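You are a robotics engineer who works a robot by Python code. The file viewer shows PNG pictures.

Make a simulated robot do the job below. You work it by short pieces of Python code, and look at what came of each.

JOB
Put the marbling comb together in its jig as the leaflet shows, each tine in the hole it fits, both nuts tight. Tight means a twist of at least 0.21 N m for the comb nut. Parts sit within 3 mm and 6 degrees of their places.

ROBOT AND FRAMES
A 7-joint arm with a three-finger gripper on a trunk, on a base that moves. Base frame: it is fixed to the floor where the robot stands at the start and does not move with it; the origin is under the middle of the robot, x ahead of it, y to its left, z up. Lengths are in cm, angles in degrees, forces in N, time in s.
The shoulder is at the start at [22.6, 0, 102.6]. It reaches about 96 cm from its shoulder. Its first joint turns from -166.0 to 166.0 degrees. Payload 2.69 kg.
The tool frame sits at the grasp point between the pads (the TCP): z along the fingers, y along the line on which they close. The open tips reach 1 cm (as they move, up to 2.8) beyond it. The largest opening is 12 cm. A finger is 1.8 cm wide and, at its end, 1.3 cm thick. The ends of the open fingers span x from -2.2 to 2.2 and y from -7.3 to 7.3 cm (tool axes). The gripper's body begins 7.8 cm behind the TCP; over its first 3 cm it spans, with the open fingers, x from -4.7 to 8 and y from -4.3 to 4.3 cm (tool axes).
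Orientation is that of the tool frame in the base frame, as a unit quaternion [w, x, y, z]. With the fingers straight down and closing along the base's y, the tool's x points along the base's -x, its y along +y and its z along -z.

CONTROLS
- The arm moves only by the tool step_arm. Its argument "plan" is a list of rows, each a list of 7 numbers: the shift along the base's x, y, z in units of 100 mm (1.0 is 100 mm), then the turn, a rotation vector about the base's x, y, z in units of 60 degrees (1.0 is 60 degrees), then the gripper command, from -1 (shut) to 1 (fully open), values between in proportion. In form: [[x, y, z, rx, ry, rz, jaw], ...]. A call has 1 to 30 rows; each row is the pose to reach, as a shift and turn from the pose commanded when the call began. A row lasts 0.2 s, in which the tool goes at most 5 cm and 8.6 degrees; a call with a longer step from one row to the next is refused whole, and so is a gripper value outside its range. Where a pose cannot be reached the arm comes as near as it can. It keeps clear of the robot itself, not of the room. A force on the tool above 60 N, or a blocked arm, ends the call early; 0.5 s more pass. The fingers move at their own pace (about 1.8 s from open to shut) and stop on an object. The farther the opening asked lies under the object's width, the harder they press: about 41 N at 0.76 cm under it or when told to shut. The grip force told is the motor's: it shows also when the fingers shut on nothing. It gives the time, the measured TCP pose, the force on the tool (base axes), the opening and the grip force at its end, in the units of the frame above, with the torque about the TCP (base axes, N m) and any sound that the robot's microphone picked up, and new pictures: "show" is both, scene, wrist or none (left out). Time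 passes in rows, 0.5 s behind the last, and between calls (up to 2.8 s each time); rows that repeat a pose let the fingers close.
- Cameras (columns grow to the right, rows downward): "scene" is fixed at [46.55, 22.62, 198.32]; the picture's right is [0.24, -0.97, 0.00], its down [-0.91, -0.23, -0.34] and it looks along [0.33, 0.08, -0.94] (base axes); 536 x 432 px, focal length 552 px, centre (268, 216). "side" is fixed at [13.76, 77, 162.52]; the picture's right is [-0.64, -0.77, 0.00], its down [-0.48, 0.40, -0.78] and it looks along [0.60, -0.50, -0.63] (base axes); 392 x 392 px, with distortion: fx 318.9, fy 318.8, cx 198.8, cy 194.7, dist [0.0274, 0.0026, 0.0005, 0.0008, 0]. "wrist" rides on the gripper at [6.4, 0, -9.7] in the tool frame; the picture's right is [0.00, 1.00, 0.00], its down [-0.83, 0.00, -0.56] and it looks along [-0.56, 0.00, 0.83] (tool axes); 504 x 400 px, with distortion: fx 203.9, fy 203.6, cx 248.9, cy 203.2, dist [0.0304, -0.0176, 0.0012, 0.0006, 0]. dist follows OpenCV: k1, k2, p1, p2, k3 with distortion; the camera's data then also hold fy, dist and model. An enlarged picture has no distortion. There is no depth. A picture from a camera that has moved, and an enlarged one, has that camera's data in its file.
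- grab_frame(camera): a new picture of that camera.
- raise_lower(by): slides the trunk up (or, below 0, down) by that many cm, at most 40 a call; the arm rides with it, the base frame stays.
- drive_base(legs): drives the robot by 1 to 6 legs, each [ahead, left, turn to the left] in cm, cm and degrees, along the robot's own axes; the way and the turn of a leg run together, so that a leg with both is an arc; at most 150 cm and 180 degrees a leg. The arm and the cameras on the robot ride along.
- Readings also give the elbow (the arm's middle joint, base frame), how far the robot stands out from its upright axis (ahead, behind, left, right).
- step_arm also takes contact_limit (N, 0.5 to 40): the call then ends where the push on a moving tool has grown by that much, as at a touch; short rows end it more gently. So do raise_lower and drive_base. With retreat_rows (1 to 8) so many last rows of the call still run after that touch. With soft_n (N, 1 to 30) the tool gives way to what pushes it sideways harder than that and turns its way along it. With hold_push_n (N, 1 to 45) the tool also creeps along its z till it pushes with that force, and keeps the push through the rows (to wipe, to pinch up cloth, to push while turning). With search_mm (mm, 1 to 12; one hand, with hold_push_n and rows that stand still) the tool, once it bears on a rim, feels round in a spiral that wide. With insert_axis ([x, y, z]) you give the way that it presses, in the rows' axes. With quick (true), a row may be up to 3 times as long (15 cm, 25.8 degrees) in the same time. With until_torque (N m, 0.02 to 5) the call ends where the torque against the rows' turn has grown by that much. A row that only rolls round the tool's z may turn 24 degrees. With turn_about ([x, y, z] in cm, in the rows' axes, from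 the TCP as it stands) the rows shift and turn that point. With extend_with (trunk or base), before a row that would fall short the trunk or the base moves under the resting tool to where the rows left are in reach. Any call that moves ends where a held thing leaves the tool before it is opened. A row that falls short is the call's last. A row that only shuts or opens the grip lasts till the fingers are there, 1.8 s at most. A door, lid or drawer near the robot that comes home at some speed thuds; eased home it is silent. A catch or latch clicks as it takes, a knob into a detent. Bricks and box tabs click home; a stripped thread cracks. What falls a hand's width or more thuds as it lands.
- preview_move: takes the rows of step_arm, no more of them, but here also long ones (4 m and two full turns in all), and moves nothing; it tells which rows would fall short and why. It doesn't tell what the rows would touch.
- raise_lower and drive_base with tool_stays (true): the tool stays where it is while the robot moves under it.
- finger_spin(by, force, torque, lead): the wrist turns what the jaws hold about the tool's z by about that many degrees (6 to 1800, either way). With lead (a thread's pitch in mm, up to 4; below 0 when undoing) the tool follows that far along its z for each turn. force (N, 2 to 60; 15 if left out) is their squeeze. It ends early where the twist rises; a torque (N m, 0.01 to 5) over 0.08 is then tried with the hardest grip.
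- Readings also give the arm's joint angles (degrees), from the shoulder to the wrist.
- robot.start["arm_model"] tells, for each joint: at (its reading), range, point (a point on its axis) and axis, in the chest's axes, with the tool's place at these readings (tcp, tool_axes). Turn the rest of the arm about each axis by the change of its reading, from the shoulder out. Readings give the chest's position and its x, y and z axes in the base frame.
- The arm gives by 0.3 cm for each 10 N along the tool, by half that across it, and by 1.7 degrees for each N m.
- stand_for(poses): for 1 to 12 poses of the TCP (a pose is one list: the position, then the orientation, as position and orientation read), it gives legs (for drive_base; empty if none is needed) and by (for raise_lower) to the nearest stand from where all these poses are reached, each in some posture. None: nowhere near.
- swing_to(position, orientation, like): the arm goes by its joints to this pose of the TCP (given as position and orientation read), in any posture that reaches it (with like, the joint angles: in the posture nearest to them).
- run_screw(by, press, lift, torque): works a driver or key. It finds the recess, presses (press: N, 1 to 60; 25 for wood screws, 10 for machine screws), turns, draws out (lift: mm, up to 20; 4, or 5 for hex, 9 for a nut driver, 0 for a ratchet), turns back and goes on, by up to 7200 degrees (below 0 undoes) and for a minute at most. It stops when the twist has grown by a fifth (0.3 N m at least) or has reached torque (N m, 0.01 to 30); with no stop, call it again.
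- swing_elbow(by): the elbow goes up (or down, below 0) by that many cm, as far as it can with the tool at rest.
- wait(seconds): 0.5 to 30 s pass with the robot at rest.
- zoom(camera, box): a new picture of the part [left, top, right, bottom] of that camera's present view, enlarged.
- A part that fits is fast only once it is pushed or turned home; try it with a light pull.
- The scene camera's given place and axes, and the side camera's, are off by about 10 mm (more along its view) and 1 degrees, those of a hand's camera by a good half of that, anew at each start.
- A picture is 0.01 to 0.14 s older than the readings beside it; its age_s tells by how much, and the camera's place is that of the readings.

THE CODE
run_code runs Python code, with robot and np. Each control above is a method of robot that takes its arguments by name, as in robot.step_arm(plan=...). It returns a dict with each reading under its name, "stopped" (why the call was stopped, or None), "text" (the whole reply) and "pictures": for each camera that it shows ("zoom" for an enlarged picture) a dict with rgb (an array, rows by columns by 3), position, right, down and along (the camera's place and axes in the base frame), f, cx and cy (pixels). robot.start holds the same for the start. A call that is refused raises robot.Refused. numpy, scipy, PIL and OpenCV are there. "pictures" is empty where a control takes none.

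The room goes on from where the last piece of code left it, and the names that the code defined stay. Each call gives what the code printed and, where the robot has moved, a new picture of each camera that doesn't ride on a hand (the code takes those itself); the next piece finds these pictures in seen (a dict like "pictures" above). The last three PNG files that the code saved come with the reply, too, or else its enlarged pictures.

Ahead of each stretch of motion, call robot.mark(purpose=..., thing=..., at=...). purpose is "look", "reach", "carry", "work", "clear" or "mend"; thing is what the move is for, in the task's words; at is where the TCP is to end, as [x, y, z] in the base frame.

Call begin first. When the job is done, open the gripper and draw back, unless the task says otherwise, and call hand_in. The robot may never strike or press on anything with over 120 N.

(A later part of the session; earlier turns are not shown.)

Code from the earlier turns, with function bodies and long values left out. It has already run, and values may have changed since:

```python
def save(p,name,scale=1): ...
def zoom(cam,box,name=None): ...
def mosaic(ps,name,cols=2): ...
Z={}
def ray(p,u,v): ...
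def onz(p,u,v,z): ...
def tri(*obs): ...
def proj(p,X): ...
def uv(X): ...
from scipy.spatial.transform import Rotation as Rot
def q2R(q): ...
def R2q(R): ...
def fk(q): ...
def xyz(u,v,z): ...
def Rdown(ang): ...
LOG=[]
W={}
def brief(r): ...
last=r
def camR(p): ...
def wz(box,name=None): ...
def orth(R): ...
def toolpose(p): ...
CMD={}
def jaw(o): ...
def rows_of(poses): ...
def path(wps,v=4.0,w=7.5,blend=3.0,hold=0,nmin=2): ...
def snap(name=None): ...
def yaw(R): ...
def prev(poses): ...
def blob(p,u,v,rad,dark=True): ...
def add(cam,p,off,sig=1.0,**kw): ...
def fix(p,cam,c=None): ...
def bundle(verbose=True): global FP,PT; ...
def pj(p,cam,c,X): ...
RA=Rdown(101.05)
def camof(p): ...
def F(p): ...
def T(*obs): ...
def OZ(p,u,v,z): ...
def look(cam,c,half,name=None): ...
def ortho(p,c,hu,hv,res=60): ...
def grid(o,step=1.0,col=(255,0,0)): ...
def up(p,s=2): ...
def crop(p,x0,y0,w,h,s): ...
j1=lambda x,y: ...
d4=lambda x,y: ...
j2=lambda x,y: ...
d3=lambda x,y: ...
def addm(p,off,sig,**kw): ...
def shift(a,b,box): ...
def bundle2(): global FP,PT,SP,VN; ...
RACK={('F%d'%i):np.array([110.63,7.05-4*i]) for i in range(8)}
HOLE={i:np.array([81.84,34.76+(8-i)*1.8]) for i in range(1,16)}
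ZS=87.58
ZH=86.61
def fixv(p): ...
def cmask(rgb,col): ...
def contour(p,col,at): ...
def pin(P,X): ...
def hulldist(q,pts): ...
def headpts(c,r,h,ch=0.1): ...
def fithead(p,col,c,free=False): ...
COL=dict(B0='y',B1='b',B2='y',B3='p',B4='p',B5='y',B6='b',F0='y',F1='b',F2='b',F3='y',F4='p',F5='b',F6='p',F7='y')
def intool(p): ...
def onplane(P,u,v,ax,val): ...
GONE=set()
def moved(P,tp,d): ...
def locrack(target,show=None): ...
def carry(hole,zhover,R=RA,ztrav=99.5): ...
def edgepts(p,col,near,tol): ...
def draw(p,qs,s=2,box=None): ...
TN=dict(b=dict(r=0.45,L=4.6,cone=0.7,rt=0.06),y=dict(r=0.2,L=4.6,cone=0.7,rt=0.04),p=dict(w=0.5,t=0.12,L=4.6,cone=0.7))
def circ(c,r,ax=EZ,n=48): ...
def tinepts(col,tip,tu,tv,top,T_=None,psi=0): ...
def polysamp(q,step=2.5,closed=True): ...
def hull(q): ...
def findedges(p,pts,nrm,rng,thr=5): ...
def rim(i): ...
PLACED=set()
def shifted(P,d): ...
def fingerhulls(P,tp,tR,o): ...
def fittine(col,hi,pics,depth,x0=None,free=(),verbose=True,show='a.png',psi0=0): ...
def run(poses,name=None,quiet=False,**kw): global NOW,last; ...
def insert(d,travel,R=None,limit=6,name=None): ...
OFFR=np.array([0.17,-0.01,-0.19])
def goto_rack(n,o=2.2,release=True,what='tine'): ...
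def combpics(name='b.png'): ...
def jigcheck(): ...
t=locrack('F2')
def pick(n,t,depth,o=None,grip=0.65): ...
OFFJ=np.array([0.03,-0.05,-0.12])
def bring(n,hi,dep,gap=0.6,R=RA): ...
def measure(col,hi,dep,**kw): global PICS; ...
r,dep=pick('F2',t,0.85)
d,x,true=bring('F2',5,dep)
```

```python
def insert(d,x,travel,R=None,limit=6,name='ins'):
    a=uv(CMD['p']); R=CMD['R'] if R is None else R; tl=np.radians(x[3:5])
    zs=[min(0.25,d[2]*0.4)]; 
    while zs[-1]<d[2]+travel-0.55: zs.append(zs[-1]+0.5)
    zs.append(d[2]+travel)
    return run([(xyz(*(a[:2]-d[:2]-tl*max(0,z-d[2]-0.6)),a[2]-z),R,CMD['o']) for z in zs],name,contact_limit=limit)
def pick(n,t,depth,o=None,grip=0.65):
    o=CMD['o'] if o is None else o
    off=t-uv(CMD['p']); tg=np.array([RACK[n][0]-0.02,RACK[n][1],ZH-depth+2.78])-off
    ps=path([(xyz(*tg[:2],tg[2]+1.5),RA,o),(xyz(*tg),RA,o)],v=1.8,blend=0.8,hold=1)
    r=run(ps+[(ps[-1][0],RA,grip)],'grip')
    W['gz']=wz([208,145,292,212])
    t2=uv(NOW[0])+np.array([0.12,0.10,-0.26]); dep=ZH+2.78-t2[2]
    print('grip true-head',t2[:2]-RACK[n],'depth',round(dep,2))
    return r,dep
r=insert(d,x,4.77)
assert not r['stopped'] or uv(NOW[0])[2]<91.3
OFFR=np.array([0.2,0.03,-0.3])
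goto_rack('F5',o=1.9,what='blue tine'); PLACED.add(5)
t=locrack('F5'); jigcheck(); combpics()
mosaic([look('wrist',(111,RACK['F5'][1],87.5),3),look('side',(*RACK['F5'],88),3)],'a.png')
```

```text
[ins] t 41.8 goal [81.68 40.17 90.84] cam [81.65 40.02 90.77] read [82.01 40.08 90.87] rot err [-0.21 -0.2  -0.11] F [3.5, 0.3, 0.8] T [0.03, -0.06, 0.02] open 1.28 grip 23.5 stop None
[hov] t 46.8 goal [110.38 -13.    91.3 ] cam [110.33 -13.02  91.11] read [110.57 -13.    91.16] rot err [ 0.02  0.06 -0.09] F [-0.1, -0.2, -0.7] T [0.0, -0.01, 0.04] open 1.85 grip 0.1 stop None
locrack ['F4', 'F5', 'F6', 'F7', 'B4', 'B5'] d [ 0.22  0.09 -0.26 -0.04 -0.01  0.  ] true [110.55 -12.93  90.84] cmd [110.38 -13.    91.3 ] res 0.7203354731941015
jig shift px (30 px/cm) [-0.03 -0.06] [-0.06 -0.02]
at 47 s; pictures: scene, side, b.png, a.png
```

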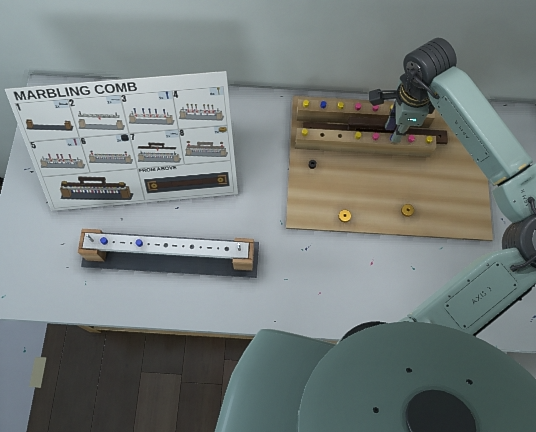

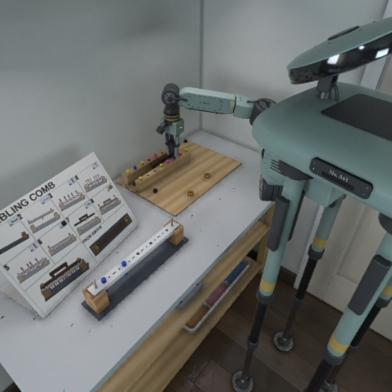

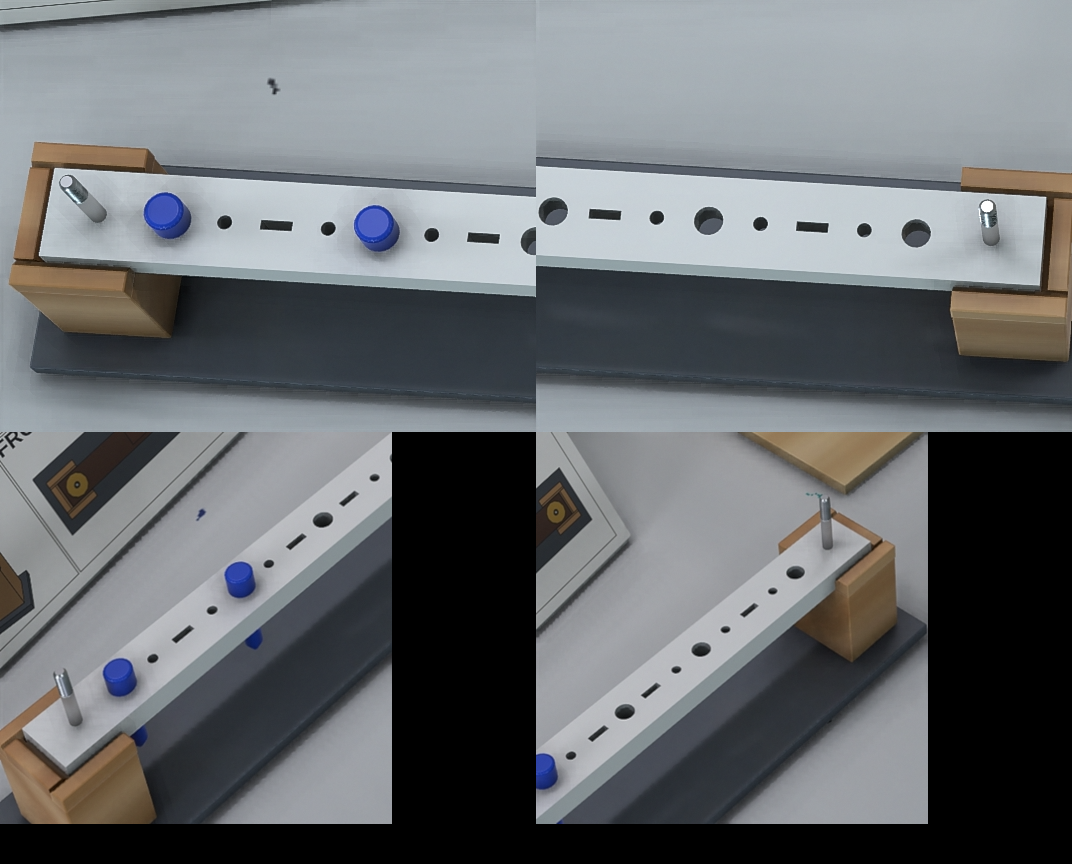

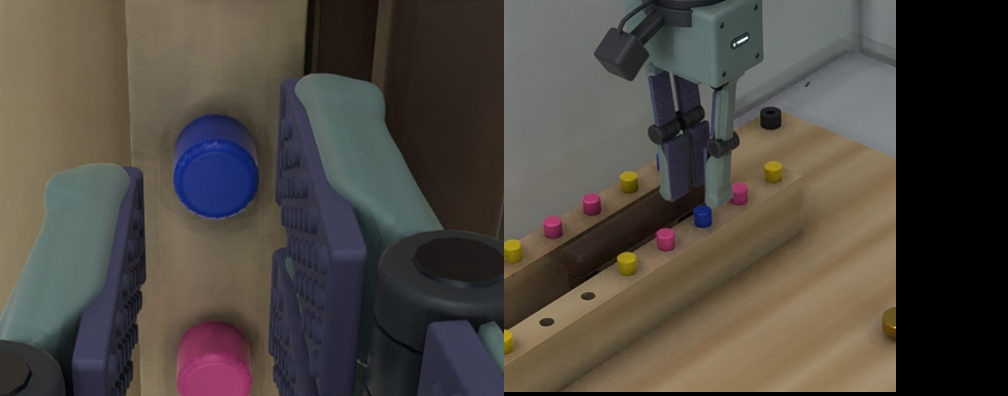

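```python
def pick(n,t,depth,o=None,grip=0.65,**kw):
    o=CMD['o'] if o is None else o
    off=t-uv(CMD['p']); tg=np.array([RACK[n][0]-0.02,RACK[n][1],ZH-depth+2.78])-off; dc=t-uv(NOW[0])
    ps=path([(xyz(*tg[:2],tg[2]+1.5),RA,o),(xyz(*tg),RA,o)],v=1.8,blend=0.8,hold=1)
    r=run(ps+[(ps[-1][0],RA,grip)],'grip',**kw)
    W['gz']=wz([208,145,292,212])
    t2=uv(NOW[0])+dc; dep=ZH+2.78-t2[2]
    print('grip true-head',t2[:2]-RACK[n],'depth',round(dep,2))
    return r,dep
def insert(d,x,travel,R=None,limit=6,name='ins'):
    a=uv(CMD['p']); R=CMD['R'] if R is None else R; tl=np.radians(x[3:5])
    zs=[min(0.25,d[2]*0.4)]; 
    while zs[-1]<d[2]+travel-0.55: zs.append(zs[-1]+0.5)
    zs.append(d[2]+travel)
    return run([(xyz(*(a[:2]-d[:2]-tl*max(0,z-d[2]-0.6)+[0.016*z,0]),a[2]-z),R,CMD['o']) for z in zs],name,contact_limit=limit)
r,dep=pick('F5',t,0.85,contact_limit=8)
assert not r['stopped'] and 1.05<r['opening']<1.35
d,x,true=bring('F5',8,dep)
```

```text
[grip] t 48.9 goal [110.46 -13.04  89.  ] cam [110.43 -12.99  88.95] read [110.69 -13.11  88.87] rot err [-0.08 -0.01 -0.07] F [0.1, -0.5, 0.8] T [0.04, 0.02, -0.01] open 1.19 grip 24.1 stop None
    ['mean force: [-0.28, -0.14, 0.02]']
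grip true-head [-0.    0.07] depth 0.71
[over] t 53.0 goal [81.74 34.81 96.34] cam [81.85 34.79 96.35] read [81.97 34.73 96.34] rot err [-0.03  0.02 -0.1 ] F [0.4, -1.0, 0.7] T [0.02, 0.02, -0.02] open 1.19 grip 23.9 stop None
tip-hole [0.04 0.02 0.78] tilt [ 0.17 -0.67] psi 0.0 cam err [-0.02 -0.05 -0.01 -0.01 -0.01  0.    0.01 -0.01  0.  ] true-cmd [ 0.09 -0.07 -0.  ] tip in tool [0.04 0.06 7.99] free {} n [103, 35, 14] res 0.16
at 53 s; pictures: scene, side, b.png, a.png
```

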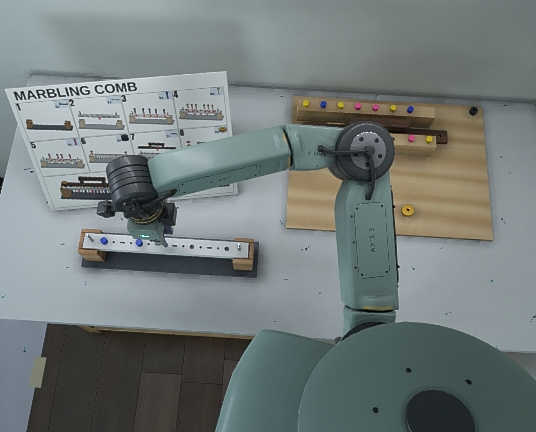

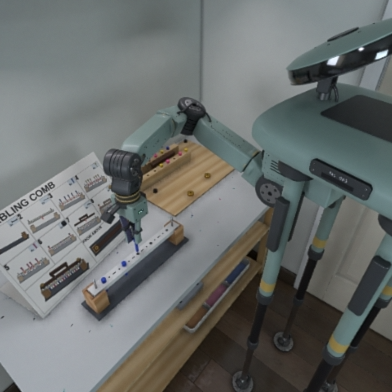

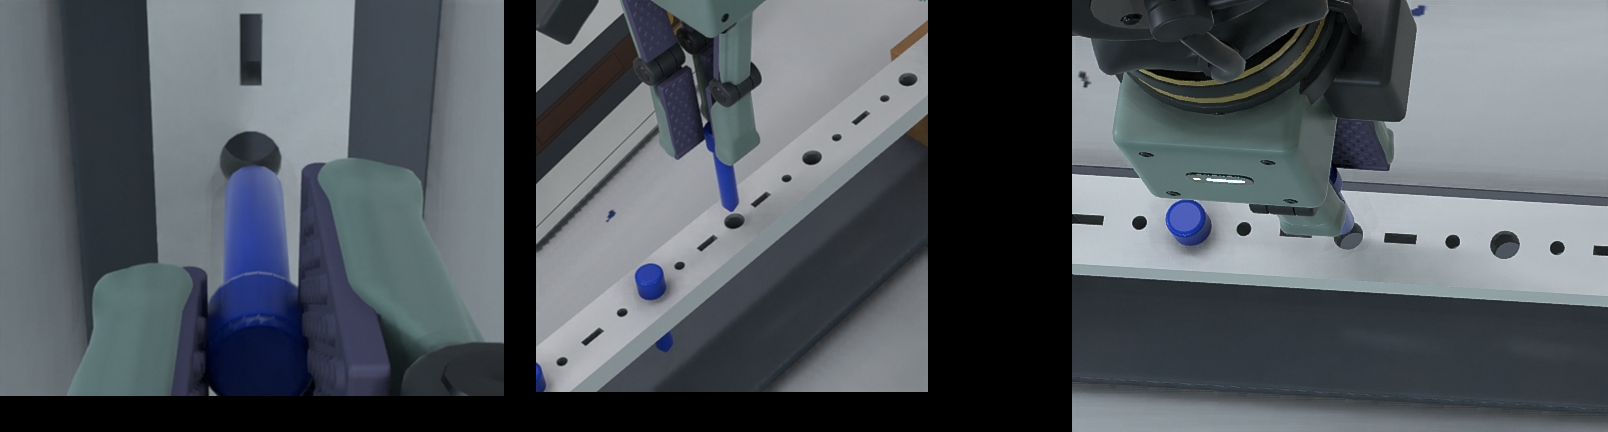

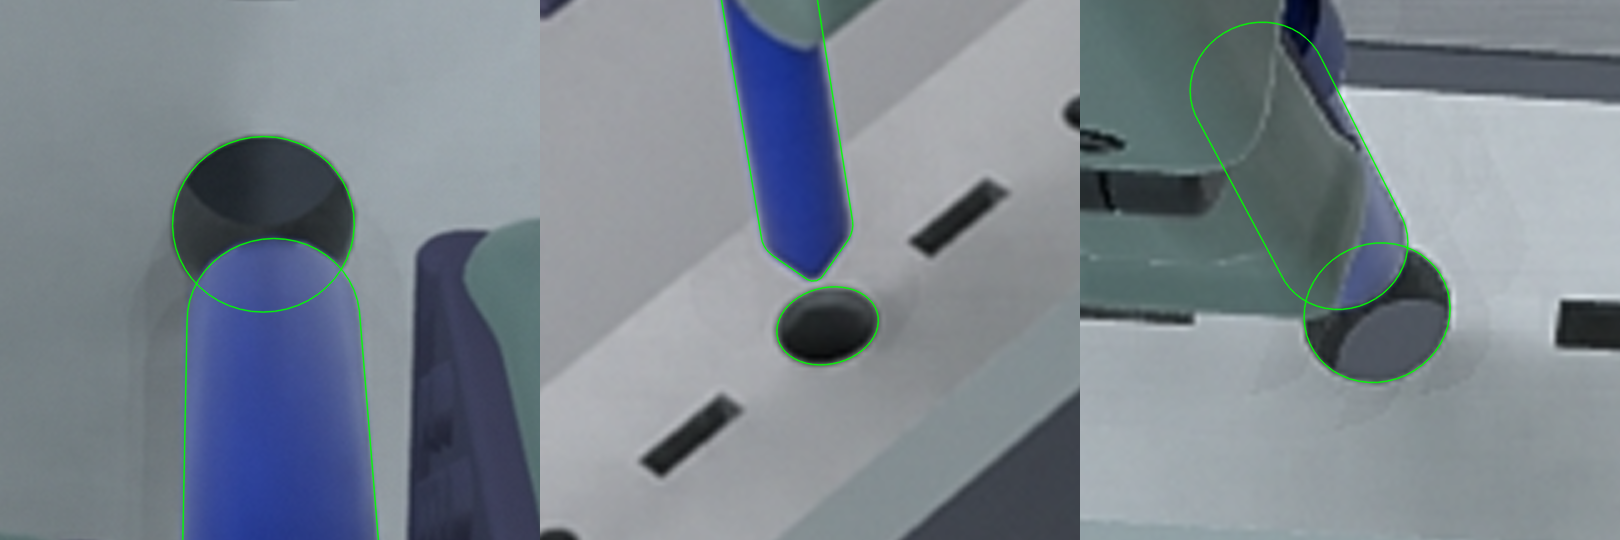

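```python
r=insert(d,x,4.77)
def hline(p,u,v):
    o,dd=ray(F(p),u,v); return uv(o)[:2],uv(dd)[:2]/np.linalg.norm(dd[:2])
def cross2(a,b):
    s=np.linalg.solve(np.stack([a[1],-b[1]],1),b[0]-a[0]); return a[0]+s[0]*a[1]
zc=zoom('side',[170,85,235,150])
mosaic([up(zc,2),crop(W['w0'],165,255,80,70,10)],'a.png')
mosaic([zoom('scene',[85,150,205,250]),zoom('side',[95,155,175,235])],'b.png')
print(last['joint angles'])
```

```text
[ins] t 55.7 goal [81.78 34.84 90.8 ] cam [81.82 34.81 90.84] read [82.01 34.77 90.81] rot err [-0.1  -0.04 -0.13] F [0.3, 0.8, -0.2] T [-0.01, 0.0, 0.02] open 1.19 grip 24.6 stop None
[-11.6, 108.4, -84.6, 110.6, -70.9, 88.4, 21.7]
at 56 s; pictures: scene, side, a.png, b.png
```

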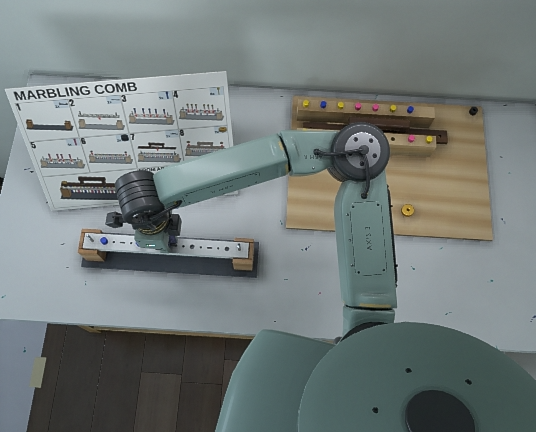

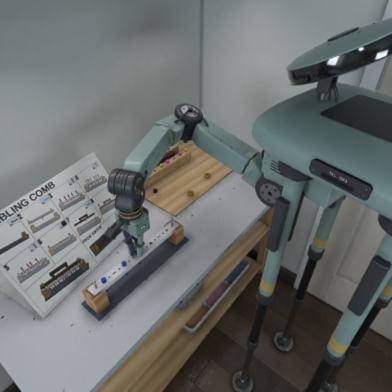

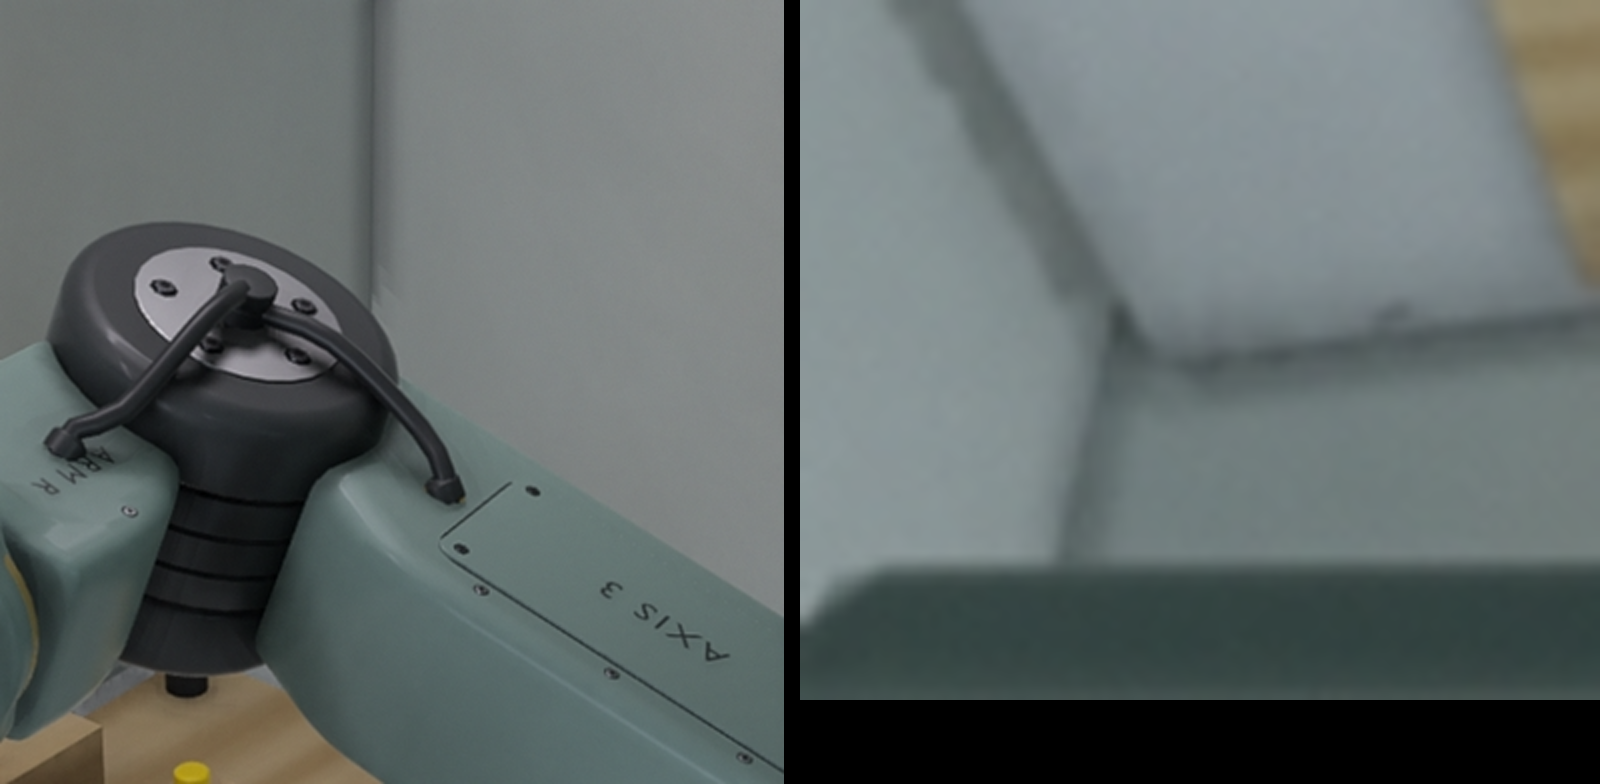

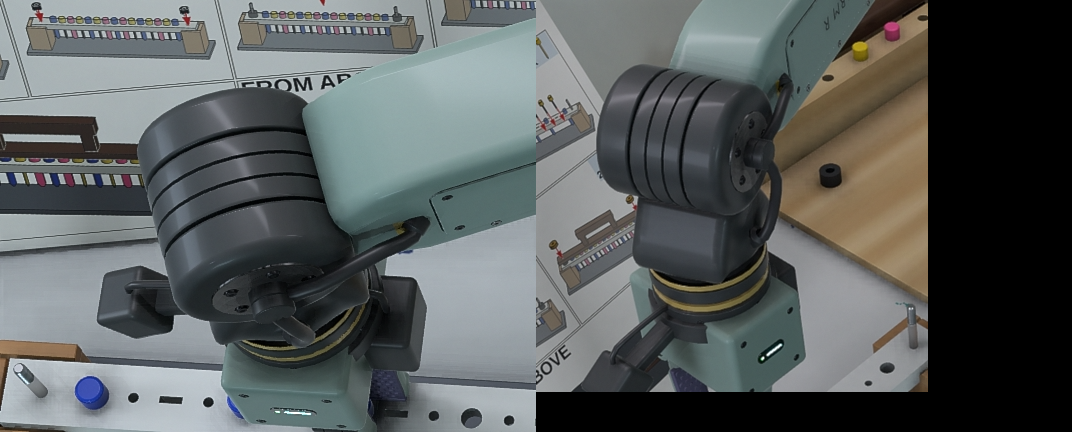

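```python
print('wall corner',cross2(hline(zc,373/2,50),hline(W['w0'],193.5,300)),cross2(hline(zc,373/2,50),hline(W['w0'],192,309)))
print('table corner',OZ(W['w0'],200,291.5,80),OZ(W['w1'],97,295,80))
zz=zoom('scene',[85,150,205,250]); zw=uv(NOW[0])[2]+23.5
for u,v in ((139,150),(175,300),(310,105),(350,255),(235,88),(265,320)): print(OZ(zz,u,v,zw)-uv(NOW[0]))
print('box',OZ(zz,426,330,uv(NOW[0])[2]+12)-uv(NOW[0]),'cam',OZ(zz,97,310,uv(NOW[0])[2]+11)-uv(NOW[0]))
```

```text
wall corner [126.14 -51.31] [125.89 -51.  ]
table corner [125.14 -49.56  80.  ] [ 66.54 -49.46  80.  ]
[ 2.01  4.1  23.5 ]
[-3.81  1.88 23.5 ]
[ 4.25 -2.04 23.5 ]
[-1.65 -4.28 23.5 ]
[ 4.76  0.87 23.5 ]
[-4.37 -1.5  23.5 ]
box [-0.65 -5.42 12.  ] cam [-0.33  8.64 11.  ]
at 56 s; pictures: 196_zoom.png
```

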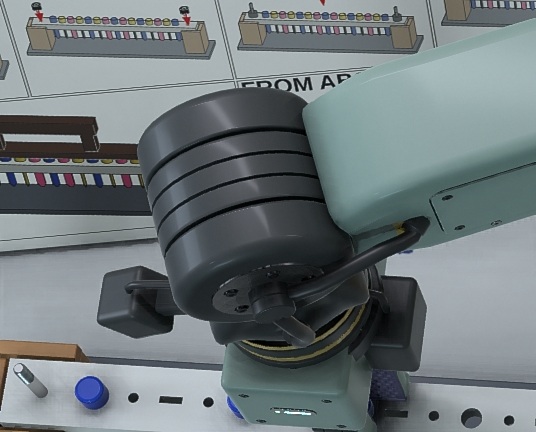

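```python
OFFR=np.array([0.2,0.05,-0.35]); OFFJ=np.array([0.06,-0.06,-0.05])
goto_rack('B1',o=2.2,what='blue tine'); PLACED.add(8)
t=locrack('B1'); jigcheck(); combpics('c.png')
assert np.abs(t[:2]-RACK['B1']).max()<0.5
r,dep=pick('B1',t,0.9)
assert not r['stopped'] and 1.05<r['opening']<1.35
d,x,true=bring('B1',11,dep)
```

```text
[hov] t 60.1 goal [117.88   2.98  91.35] cam [117.94   2.82  91.24] read [118.12   2.82  91.14] rot err [-0.11  0.11 -0.04] F [-0.4, -0.4, -0.2] T [-0.02, -0.01, 0.0] open 2.19 grip 0.0 stop None
locrack ['B0', 'B1', 'B2', 'B3', 'B4', 'F0'] d [ 0.14  0.16 -0.32  0.09  0.   -0.04] true [118.08   2.97  90.92] cmd [117.88   2.98  91.35] res 0.532658226102045
jig shift px (30 px/cm) [ 0.01 -0.05] [-0.05  0.  ]
[grip] t 62.1 goal [117.93   3.04  88.92] cam [117.94   2.91  88.99] read [118.09   3.    88.97] rot err [-0.07 -0.03 -0.06] F [-1.0, 0.1, -0.1] T [-0.01, 0.01, -0.03] open 1.18 grip 26.4 stop None
    ['mean force: [-0.05, -0.01, -0.22]']
grip true-head [-0.07  0.04] depth 0.72
[over] t 65.8 goal [81.71 29.42 96.26] cam [81.76 29.12 96.29] read [81.99 29.07 96.31] rot err [-0.02  0.03 -0.18] F [0.4, 0.5, -0.2] T [0.04, 0.0, 0.02] open 1.18 grip 25.8 stop None
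tip-hole [-0.02 -0.3   0.57] tilt [ 0.68 -0.83] psi -0.0 cam err [ 0.05 -0.05 -0.05  0.01  0.    0.    0.01  0.01  0.  ] true-cmd [ 0.1  -0.35 -0.02] tip in tool [-0.01  0.02  8.1 ] free {} n [103, 35, 7] res 0.14
at 66 s; pictures: scene, side, c.png, b.png, a.png
```

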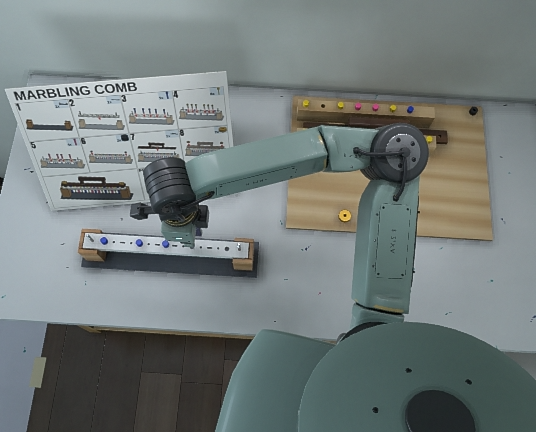

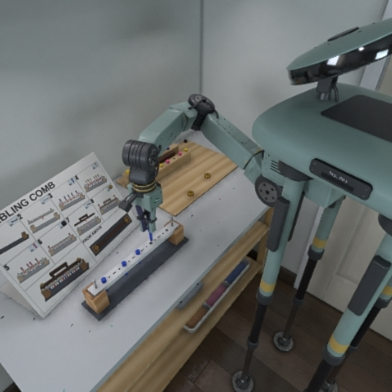

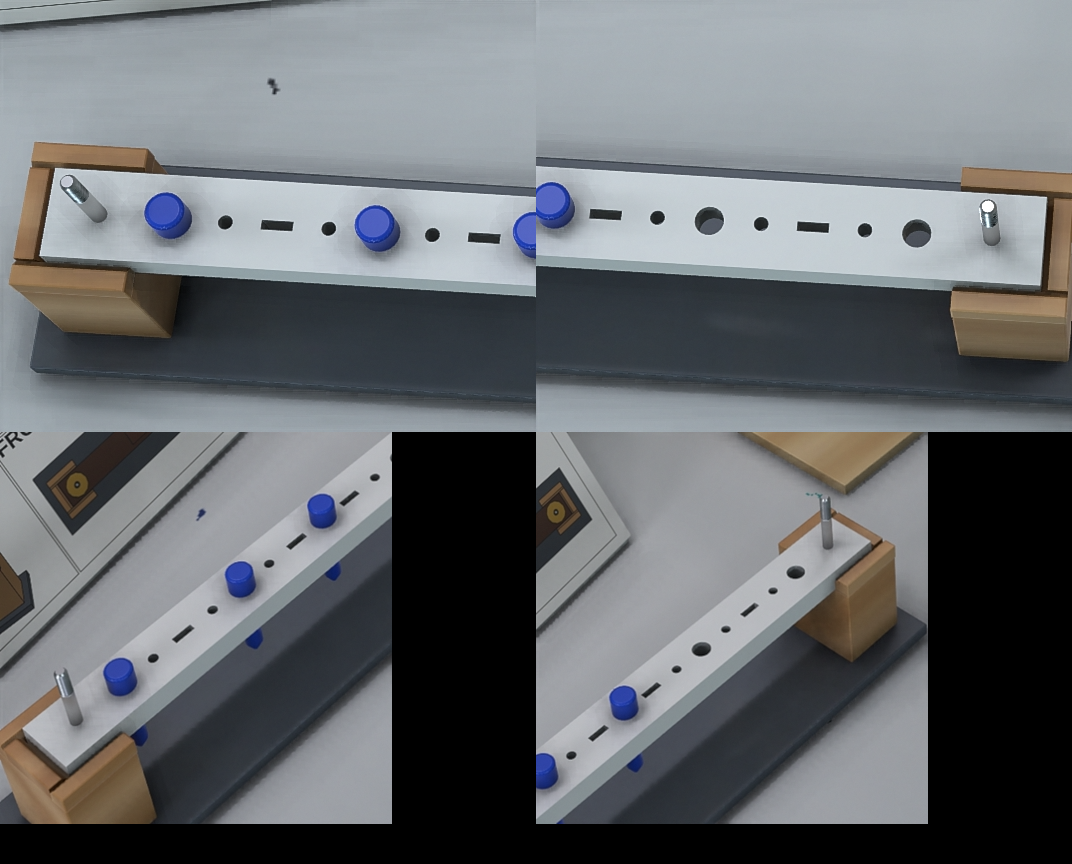

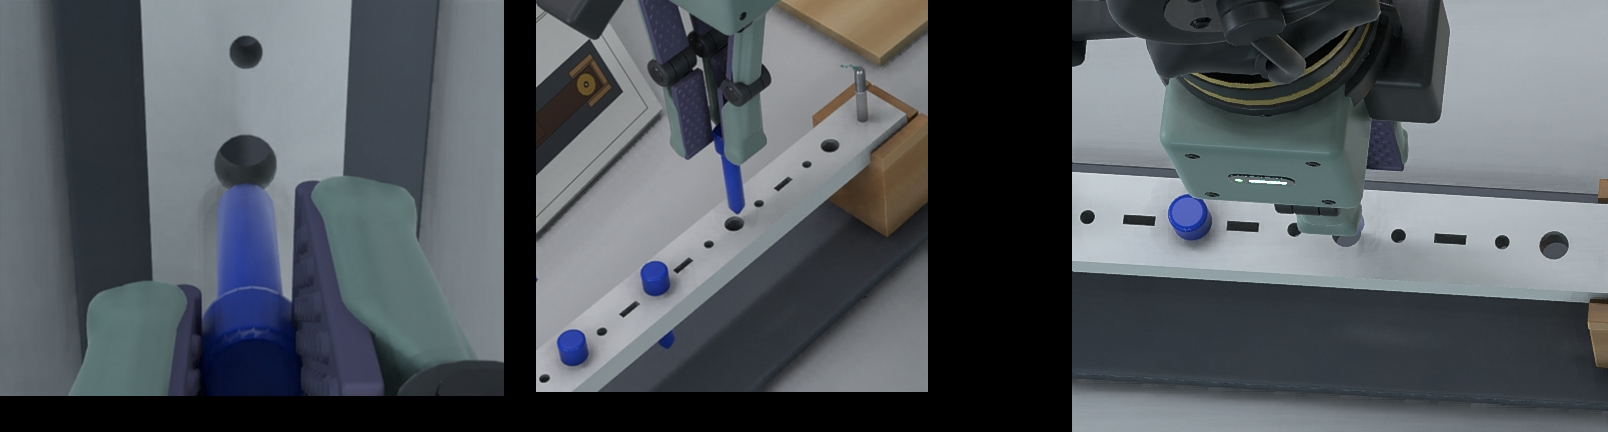

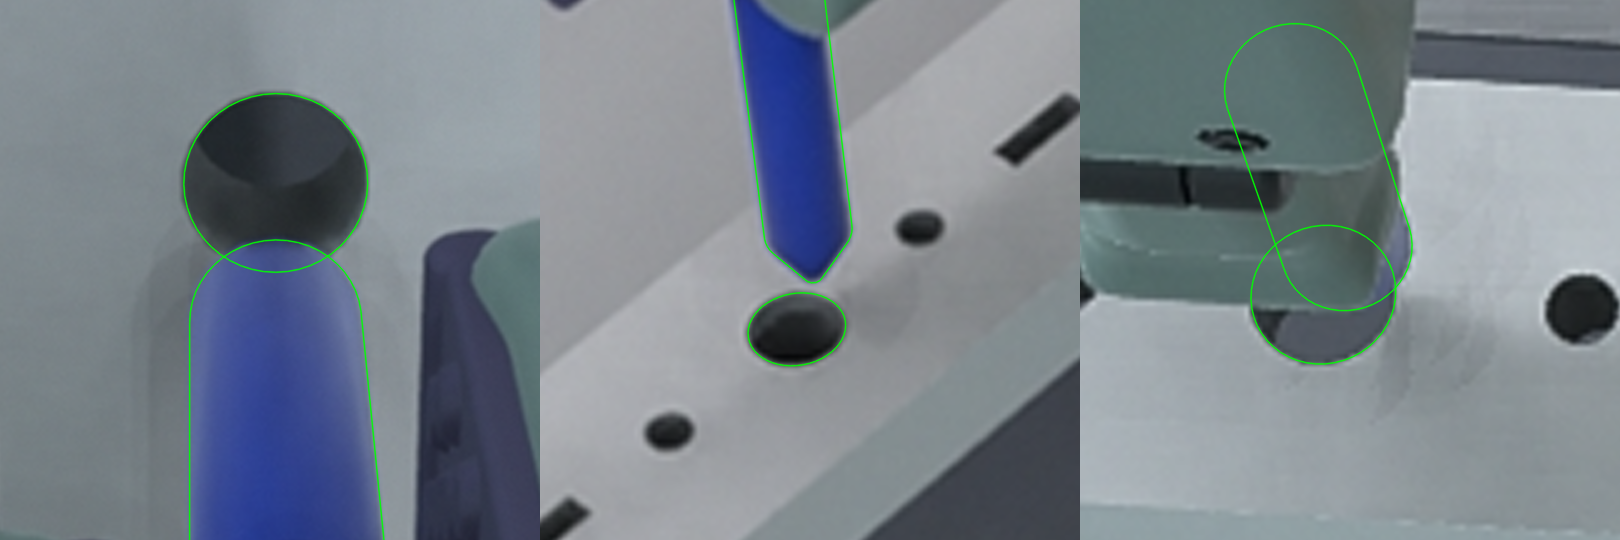

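```python
def insert(d,x,travel,R=None,limit=6,name='ins'):
    a=uv(CMD['p']); R=CMD['R'] if R is None else R; tl=np.radians(x[3:5]); an_=(true-a-OFFJ)[:2]
    zs=[min(0.2,d[2]*0.3)]; 
    if np.linalg.norm(d[:2])>0.15: zs.append(d[2]*0.7)
    while zs[-1]<d[2]+travel-0.55: zs.append(zs[-1]+0.5)
    zs.append(d[2]+travel)
    return run([(xyz(*(a[:2]-d[:2]-tl*max(0,z-d[2]-0.6)+[0.01*z,0]+an_*0.6*z/5.4),a[2]-z),R,CMD['o']) for z in zs],name,contact_limit=limit)
r=insert(d,x,4.77)
assert not r['stopped'] or uv(NOW[0])[2]<91.3
goto_rack('B6',o=2.2,what='blue tine'); PLACED.add(11)
t=locrack('B6'); jigcheck(); combpics('c.png'); print(last['joint angles'],last['elbow'])
assert np.abs(t[:2]-RACK['B6']).max()<0.5
r,dep=pick('B6',t,0.9)
assert not r['stopped'] and 1.05<r['opening']<1.35
d,x,true=bring('B6',15,dep)
```

```text
[ins] t 68.7 goal [81.75 29.61 90.93] cam [81.76 29.44 90.89] read [82.02 29.42 90.97] rot err [ 0.11  0.15 -0.09] F [-0.1, 0.2, 0.6] T [0.0, -0.06, -0.04] open 1.18 grip 25.7 stop None
[hov] t 73.3 goal [117.88 -17.02  91.35] cam [117.77 -17.12  91.06] read [117.9  -17.24  91.12] rot err [ 0.01  0.09 -0.13] F [0.2, -0.3, -0.3] T [-0.05, -0.02, 0.0] open 2.2 grip 0.1 stop None
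locrack ['B5', 'B6', 'F6'] d [ 0.17 -0.03 -0.21  0.01 -0.03  0.07] true [117.94 -17.15  90.85] cmd [117.88 -17.02  91.35] res 1.0008683528977995
jig shift px (30 px/cm) [-0.03 -0.05] [-0.07  0.02]
[37.5, 100.2, -85.2, 71.1, -81.7, 97.9, -66.4] [87.88, -11.41, 109.36]
[grip] t 75.2 goal [118.07 -16.84  88.99] cam [117.96 -16.99  88.84] read [118.18 -17.05  88.88] rot err [-0.16  0.06 -0.14] F [-0.4, -0.9, 0.6] T [-0.02, 0.01, 0.02] open 1.29 grip 24.3 stop None
    ['mean force: [-0.19, 0.03, 0.05]']
grip true-head [-0.01 -0.04] depth 0.76
[over] t 79.2 goal [81.71 22.22 96.22] cam [81.49 22.   96.06] read [81.94 21.88 96.14] rot err [-0.18  0.18 -0.15] F [0.4, -0.1, -0.9] T [0.0, -0.02, -0.02] open 1.29 grip 23.8 stop None
tip-hole [-0.18 -0.28  0.54] tilt [ 0.02 -1.33] psi -0.0 cam err [ 0.14 -0.1   0.04 -0.01 -0.11  0.02  0.01 -0.11 -0.  ] true-cmd [-0.08 -0.31 -0.12] tip in tool [-0.01  0.06  7.98] free {} n [108, 35, 0] res 0.17
at 79 s; pictures: scene, side, c.png, b.png, a.png
```

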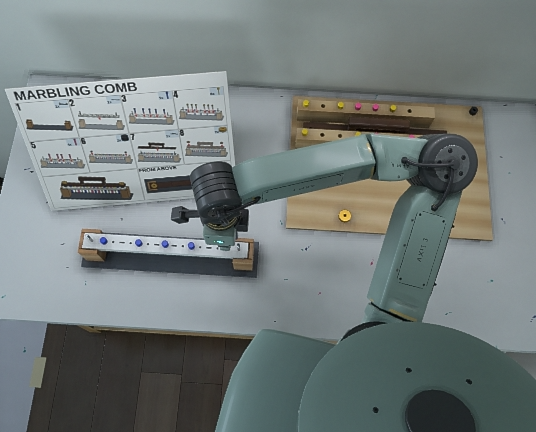

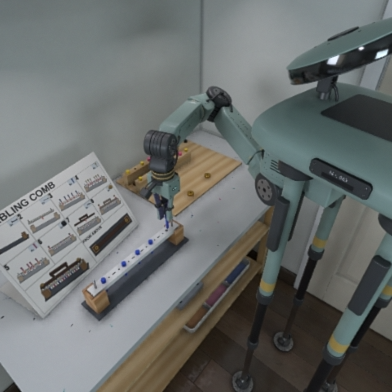

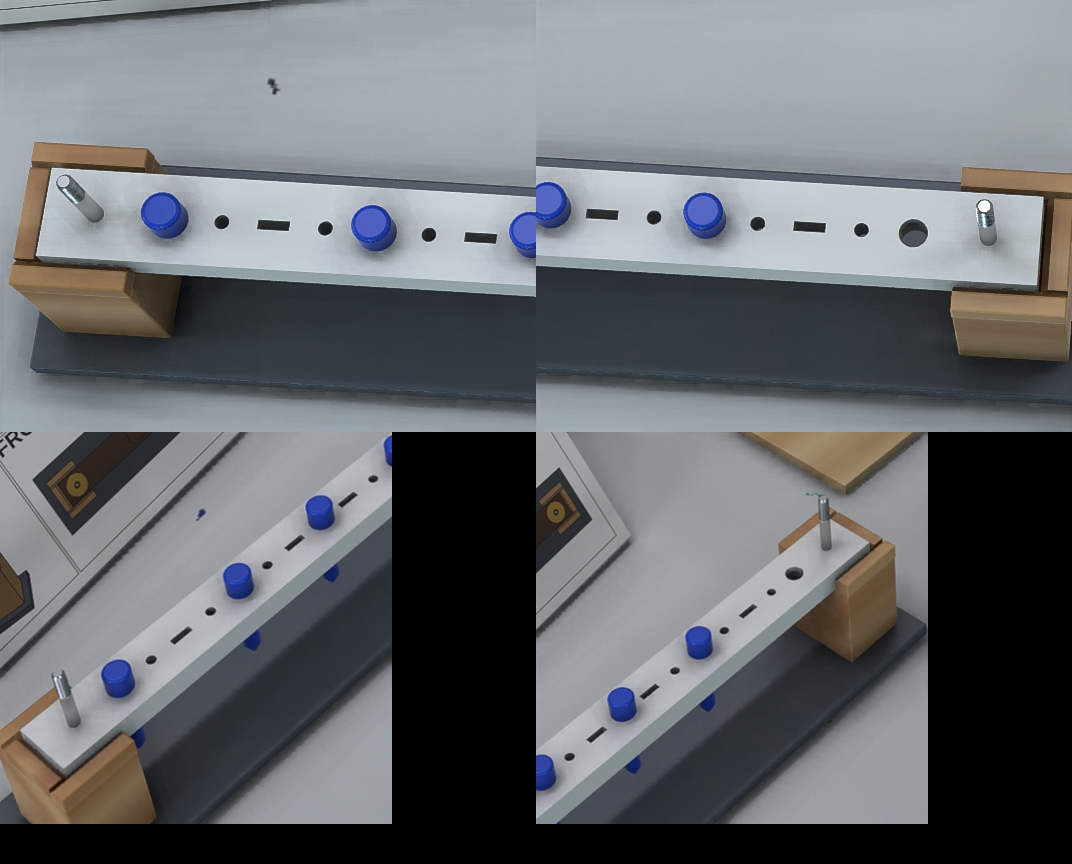

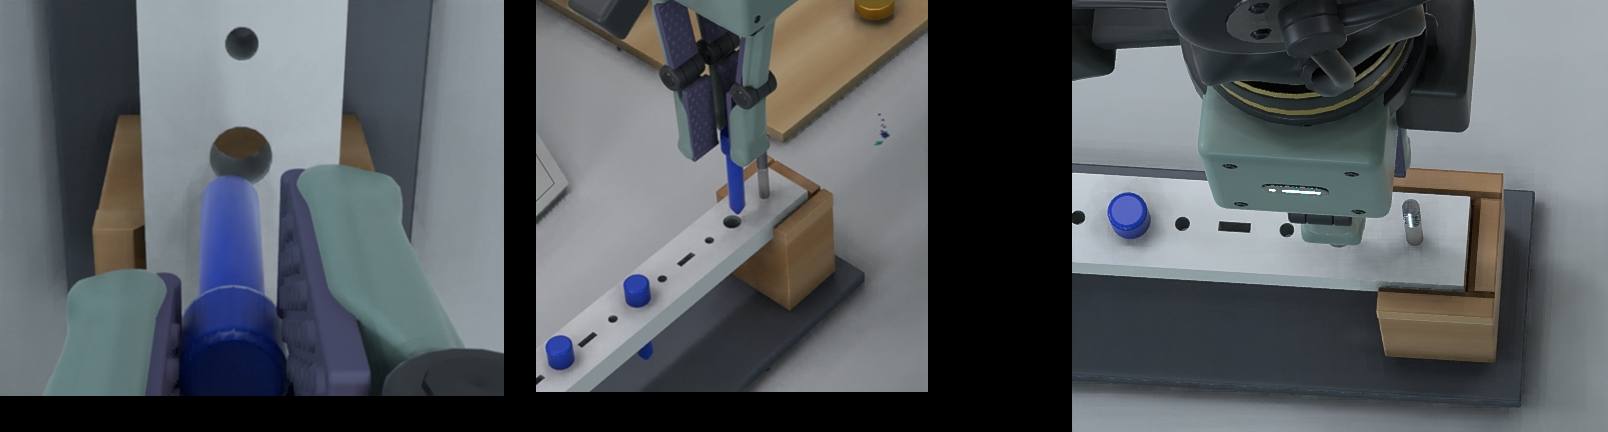

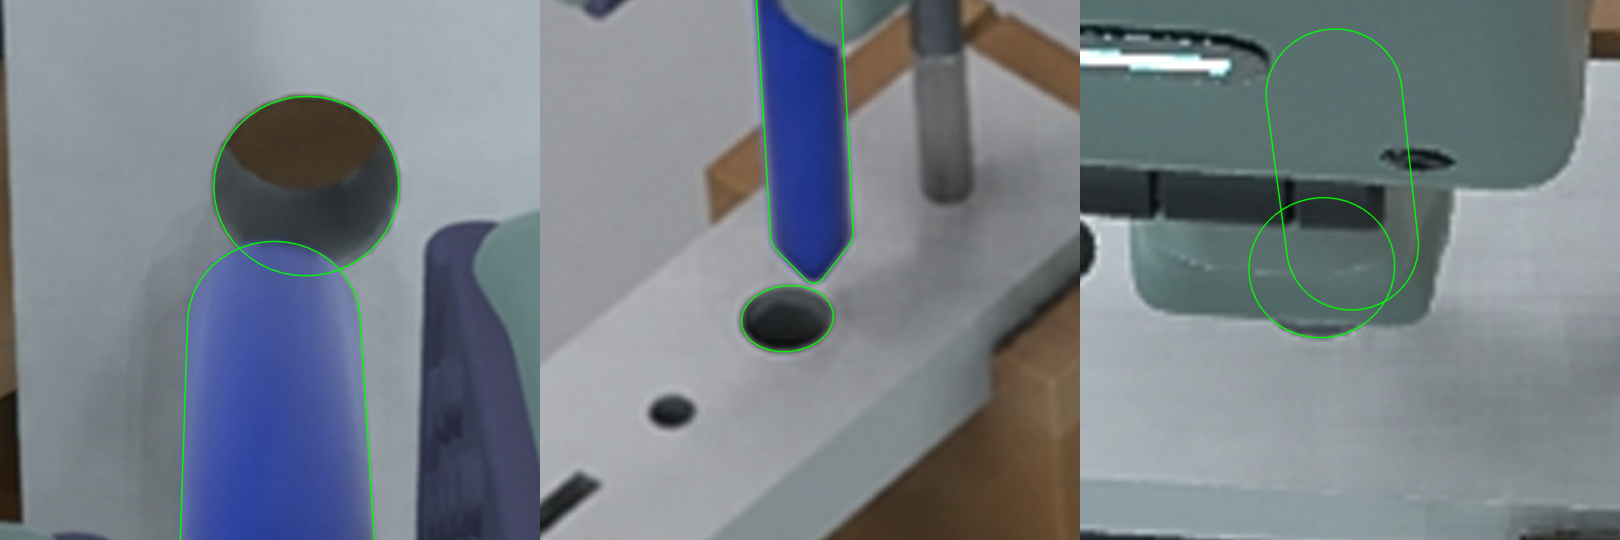

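```python
for i in HOLE: HOLE[i]=HOLE[i]+[0.0,0.11]
true=true+[0,0.11,0]; OFFJ=np.array([0.04,-0.12,-0.07])
r=insert(d,x,4.77)
assert not r['stopped'] or uv(NOW[0])[2]<91.3
OFFR=np.array([0.17,0.0,-0.4])
goto_rack('F0',o=2.2,what='blue tine'); PLACED.add(15)
t=locrack('F0'); jigcheck(); combpics('c.png')
```

```text
[ins] t 82.0 goal [81.87 22.55 90.91] cam [81.82 22.4  90.96] read [82.08 22.37 90.89] rot err [ 0.03  0.02 -0.13] F [0.3, 0.6, -0.4] T [0.01, 0.04, -0.03] open 1.29 grip 24.4 stop None
[hov] t 85.4 goal [110.41   7.03  91.4 ] cam [110.44   6.87  91.14] read [110.6    6.87  91.01] rot err [-0.09  0.   -0.12] F [-0.7, 0.0, 0.1] T [-0.02, 0.01, 0.0] open 2.17 grip 0.2 stop None
locrack ['F0', 'F3', 'B0'] d [ 0.14  0.11 -0.21  0.03  0.   -0.01] true [110.57   6.98  90.93] cmd [110.41   7.03  91.4 ] res 0.6802894110404524
jig shift px (30 px/cm) [-0.03 -0.32] [-0.01 -0.09]
at 85 s; pictures: scene, side, c.png
```

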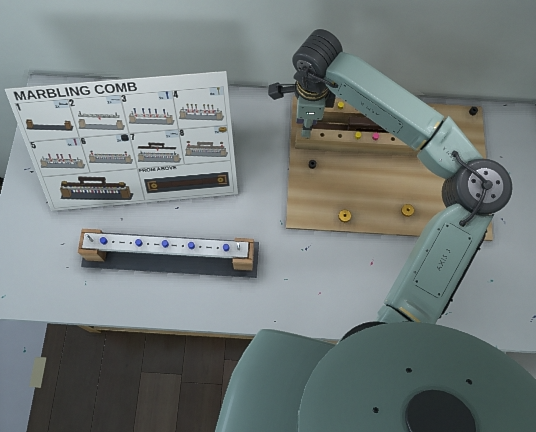

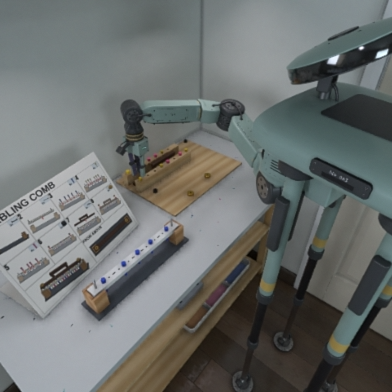

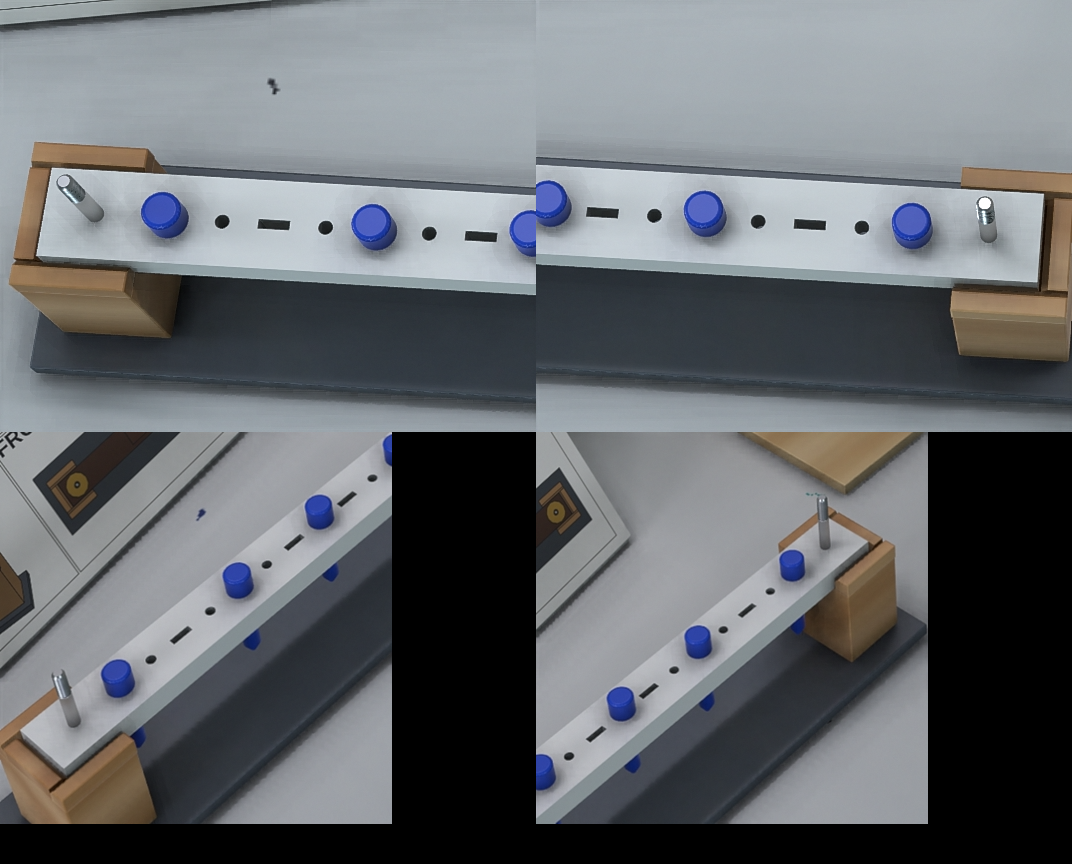

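```python
def updspine():
    global HOLE
    obs=[]
    for p in (Z['c1'],Z['c2']):
        P=F(p)
        for i in range(1,16):
            if i in PLACED: continue
            q=pin(P,xyz(*HOLE[i],ZS))
            if not(22<q[0]<514): continue
            u,v=blob(p,q[0],q[1],19); X=uv(onz(P,u,v,ZS))
            if np.linalg.norm(X[:2]-HOLE[i])<0.2: obs.append((i,X[0],X[1]))
    o=np.array(obs)
    if len(o)<2: print('spine not updated'); return
    s=(8-o[:,0])*1.8; k=np.polyfit(s,o[:,1],1) if np.ptp(s)>6 else [(HOLE[1][0]-HOLE[15][0])/25.2,np.mean(o[:,1]-s*(HOLE[1][0]-HOLE[15][0])/25.2)]; v0=np.median(o[:,2]-s)
    for i in HOLE: HOLE[i]=np.array([np.polyval(k,(8-i)*1.8),v0+(8-i)*1.8])
    print('spine ends',HOLE[1],HOLE[15],'n',len(o))
updspine()
def carry(hole,zhover,R=RA,ztrav=99.5):
    a=uv(CMD['p']); h=np.array([hole[0],hole[1]])
    wps=[(xyz(a[0],a[1],a[2]+8.0),CMD['R'],None)]
    mid=np.array([88.5,min(h[1]-6,17)])
    wps+=[(xyz(*mid,ztrav+0.5),R,None),(xyz(*h,ztrav),R,None),(xyz(*h,zhover),R,None)]
    return path(wps,v=4.2,blend=2.2)
YAWY={2:-8,4:8,6:-8,10:8,12:-8,14:8}
r,dep=pick('F0',t,0.95)
assert not r['stopped'] and 1.05<r['opening']<1.35
d,x,true=bring('F0',2,dep,gap=0.55,R=Rdown(101.05+YAWY[2]))
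d,x,true=fittine('y',2,PICS,dep,free=('r','cone','rt'))
```

```text
spine ends [81.83 47.46] [81.93 22.26] n 10
[grip] t 87.4 goal [110.47   7.08  88.91] cam [110.51   7.1   88.86] read [110.58   6.87  88.94] rot err [-0.08  0.01 -0.01] F [-0.3, 0.2, -0.9] T [-0.01, 0.03, 0.02] open 1.24 grip 25.2 stop None
    ['mean force: [-0.13, 0.01, -0.23]']
grip true-head [0.   0.18] depth 0.74
[over] t 91.4 goal [81.73 45.78 96.21] cam [81.66 45.56 96.15] read [81.86 45.5  96.19] rot err [-0.24  0.12 -0.11] F [-0.9, 0.6, -0.4] T [-0.01, -0.02, 0.0] open 1.24 grip 25.2 stop None
tip-hole [-0.1  -0.07  0.62] tilt [-0.01 -0.27] psi 0.0 cam err [-0.    0.04  0.04 -0.01 -0.01 -0.   -0.   -0.   -0.  ] true-cmd [-0.08 -0.18 -0.02] tip in tool [0.03 0.1  7.99] free {} n [78, 26, 24] res 0.24
tip-hole [-0.11 -0.08  0.41] tilt [ 0.13 -0.07] psi 0.0 cam err [-0.    0.03  0.02 -0.01 -0.   -0.   -0.    0.   -0.  ] true-cmd [-0.08 -0.19 -0.04] tip in tool [0.04 0.1  8.18] free {'r': np.float64(0.187), 'cone': np.float64(0.844), 'rt': np.float64(-0.0)} n [73, 27, 23] res 0.19
at 91 s; pictures: scene, side, b.png, a.png
```

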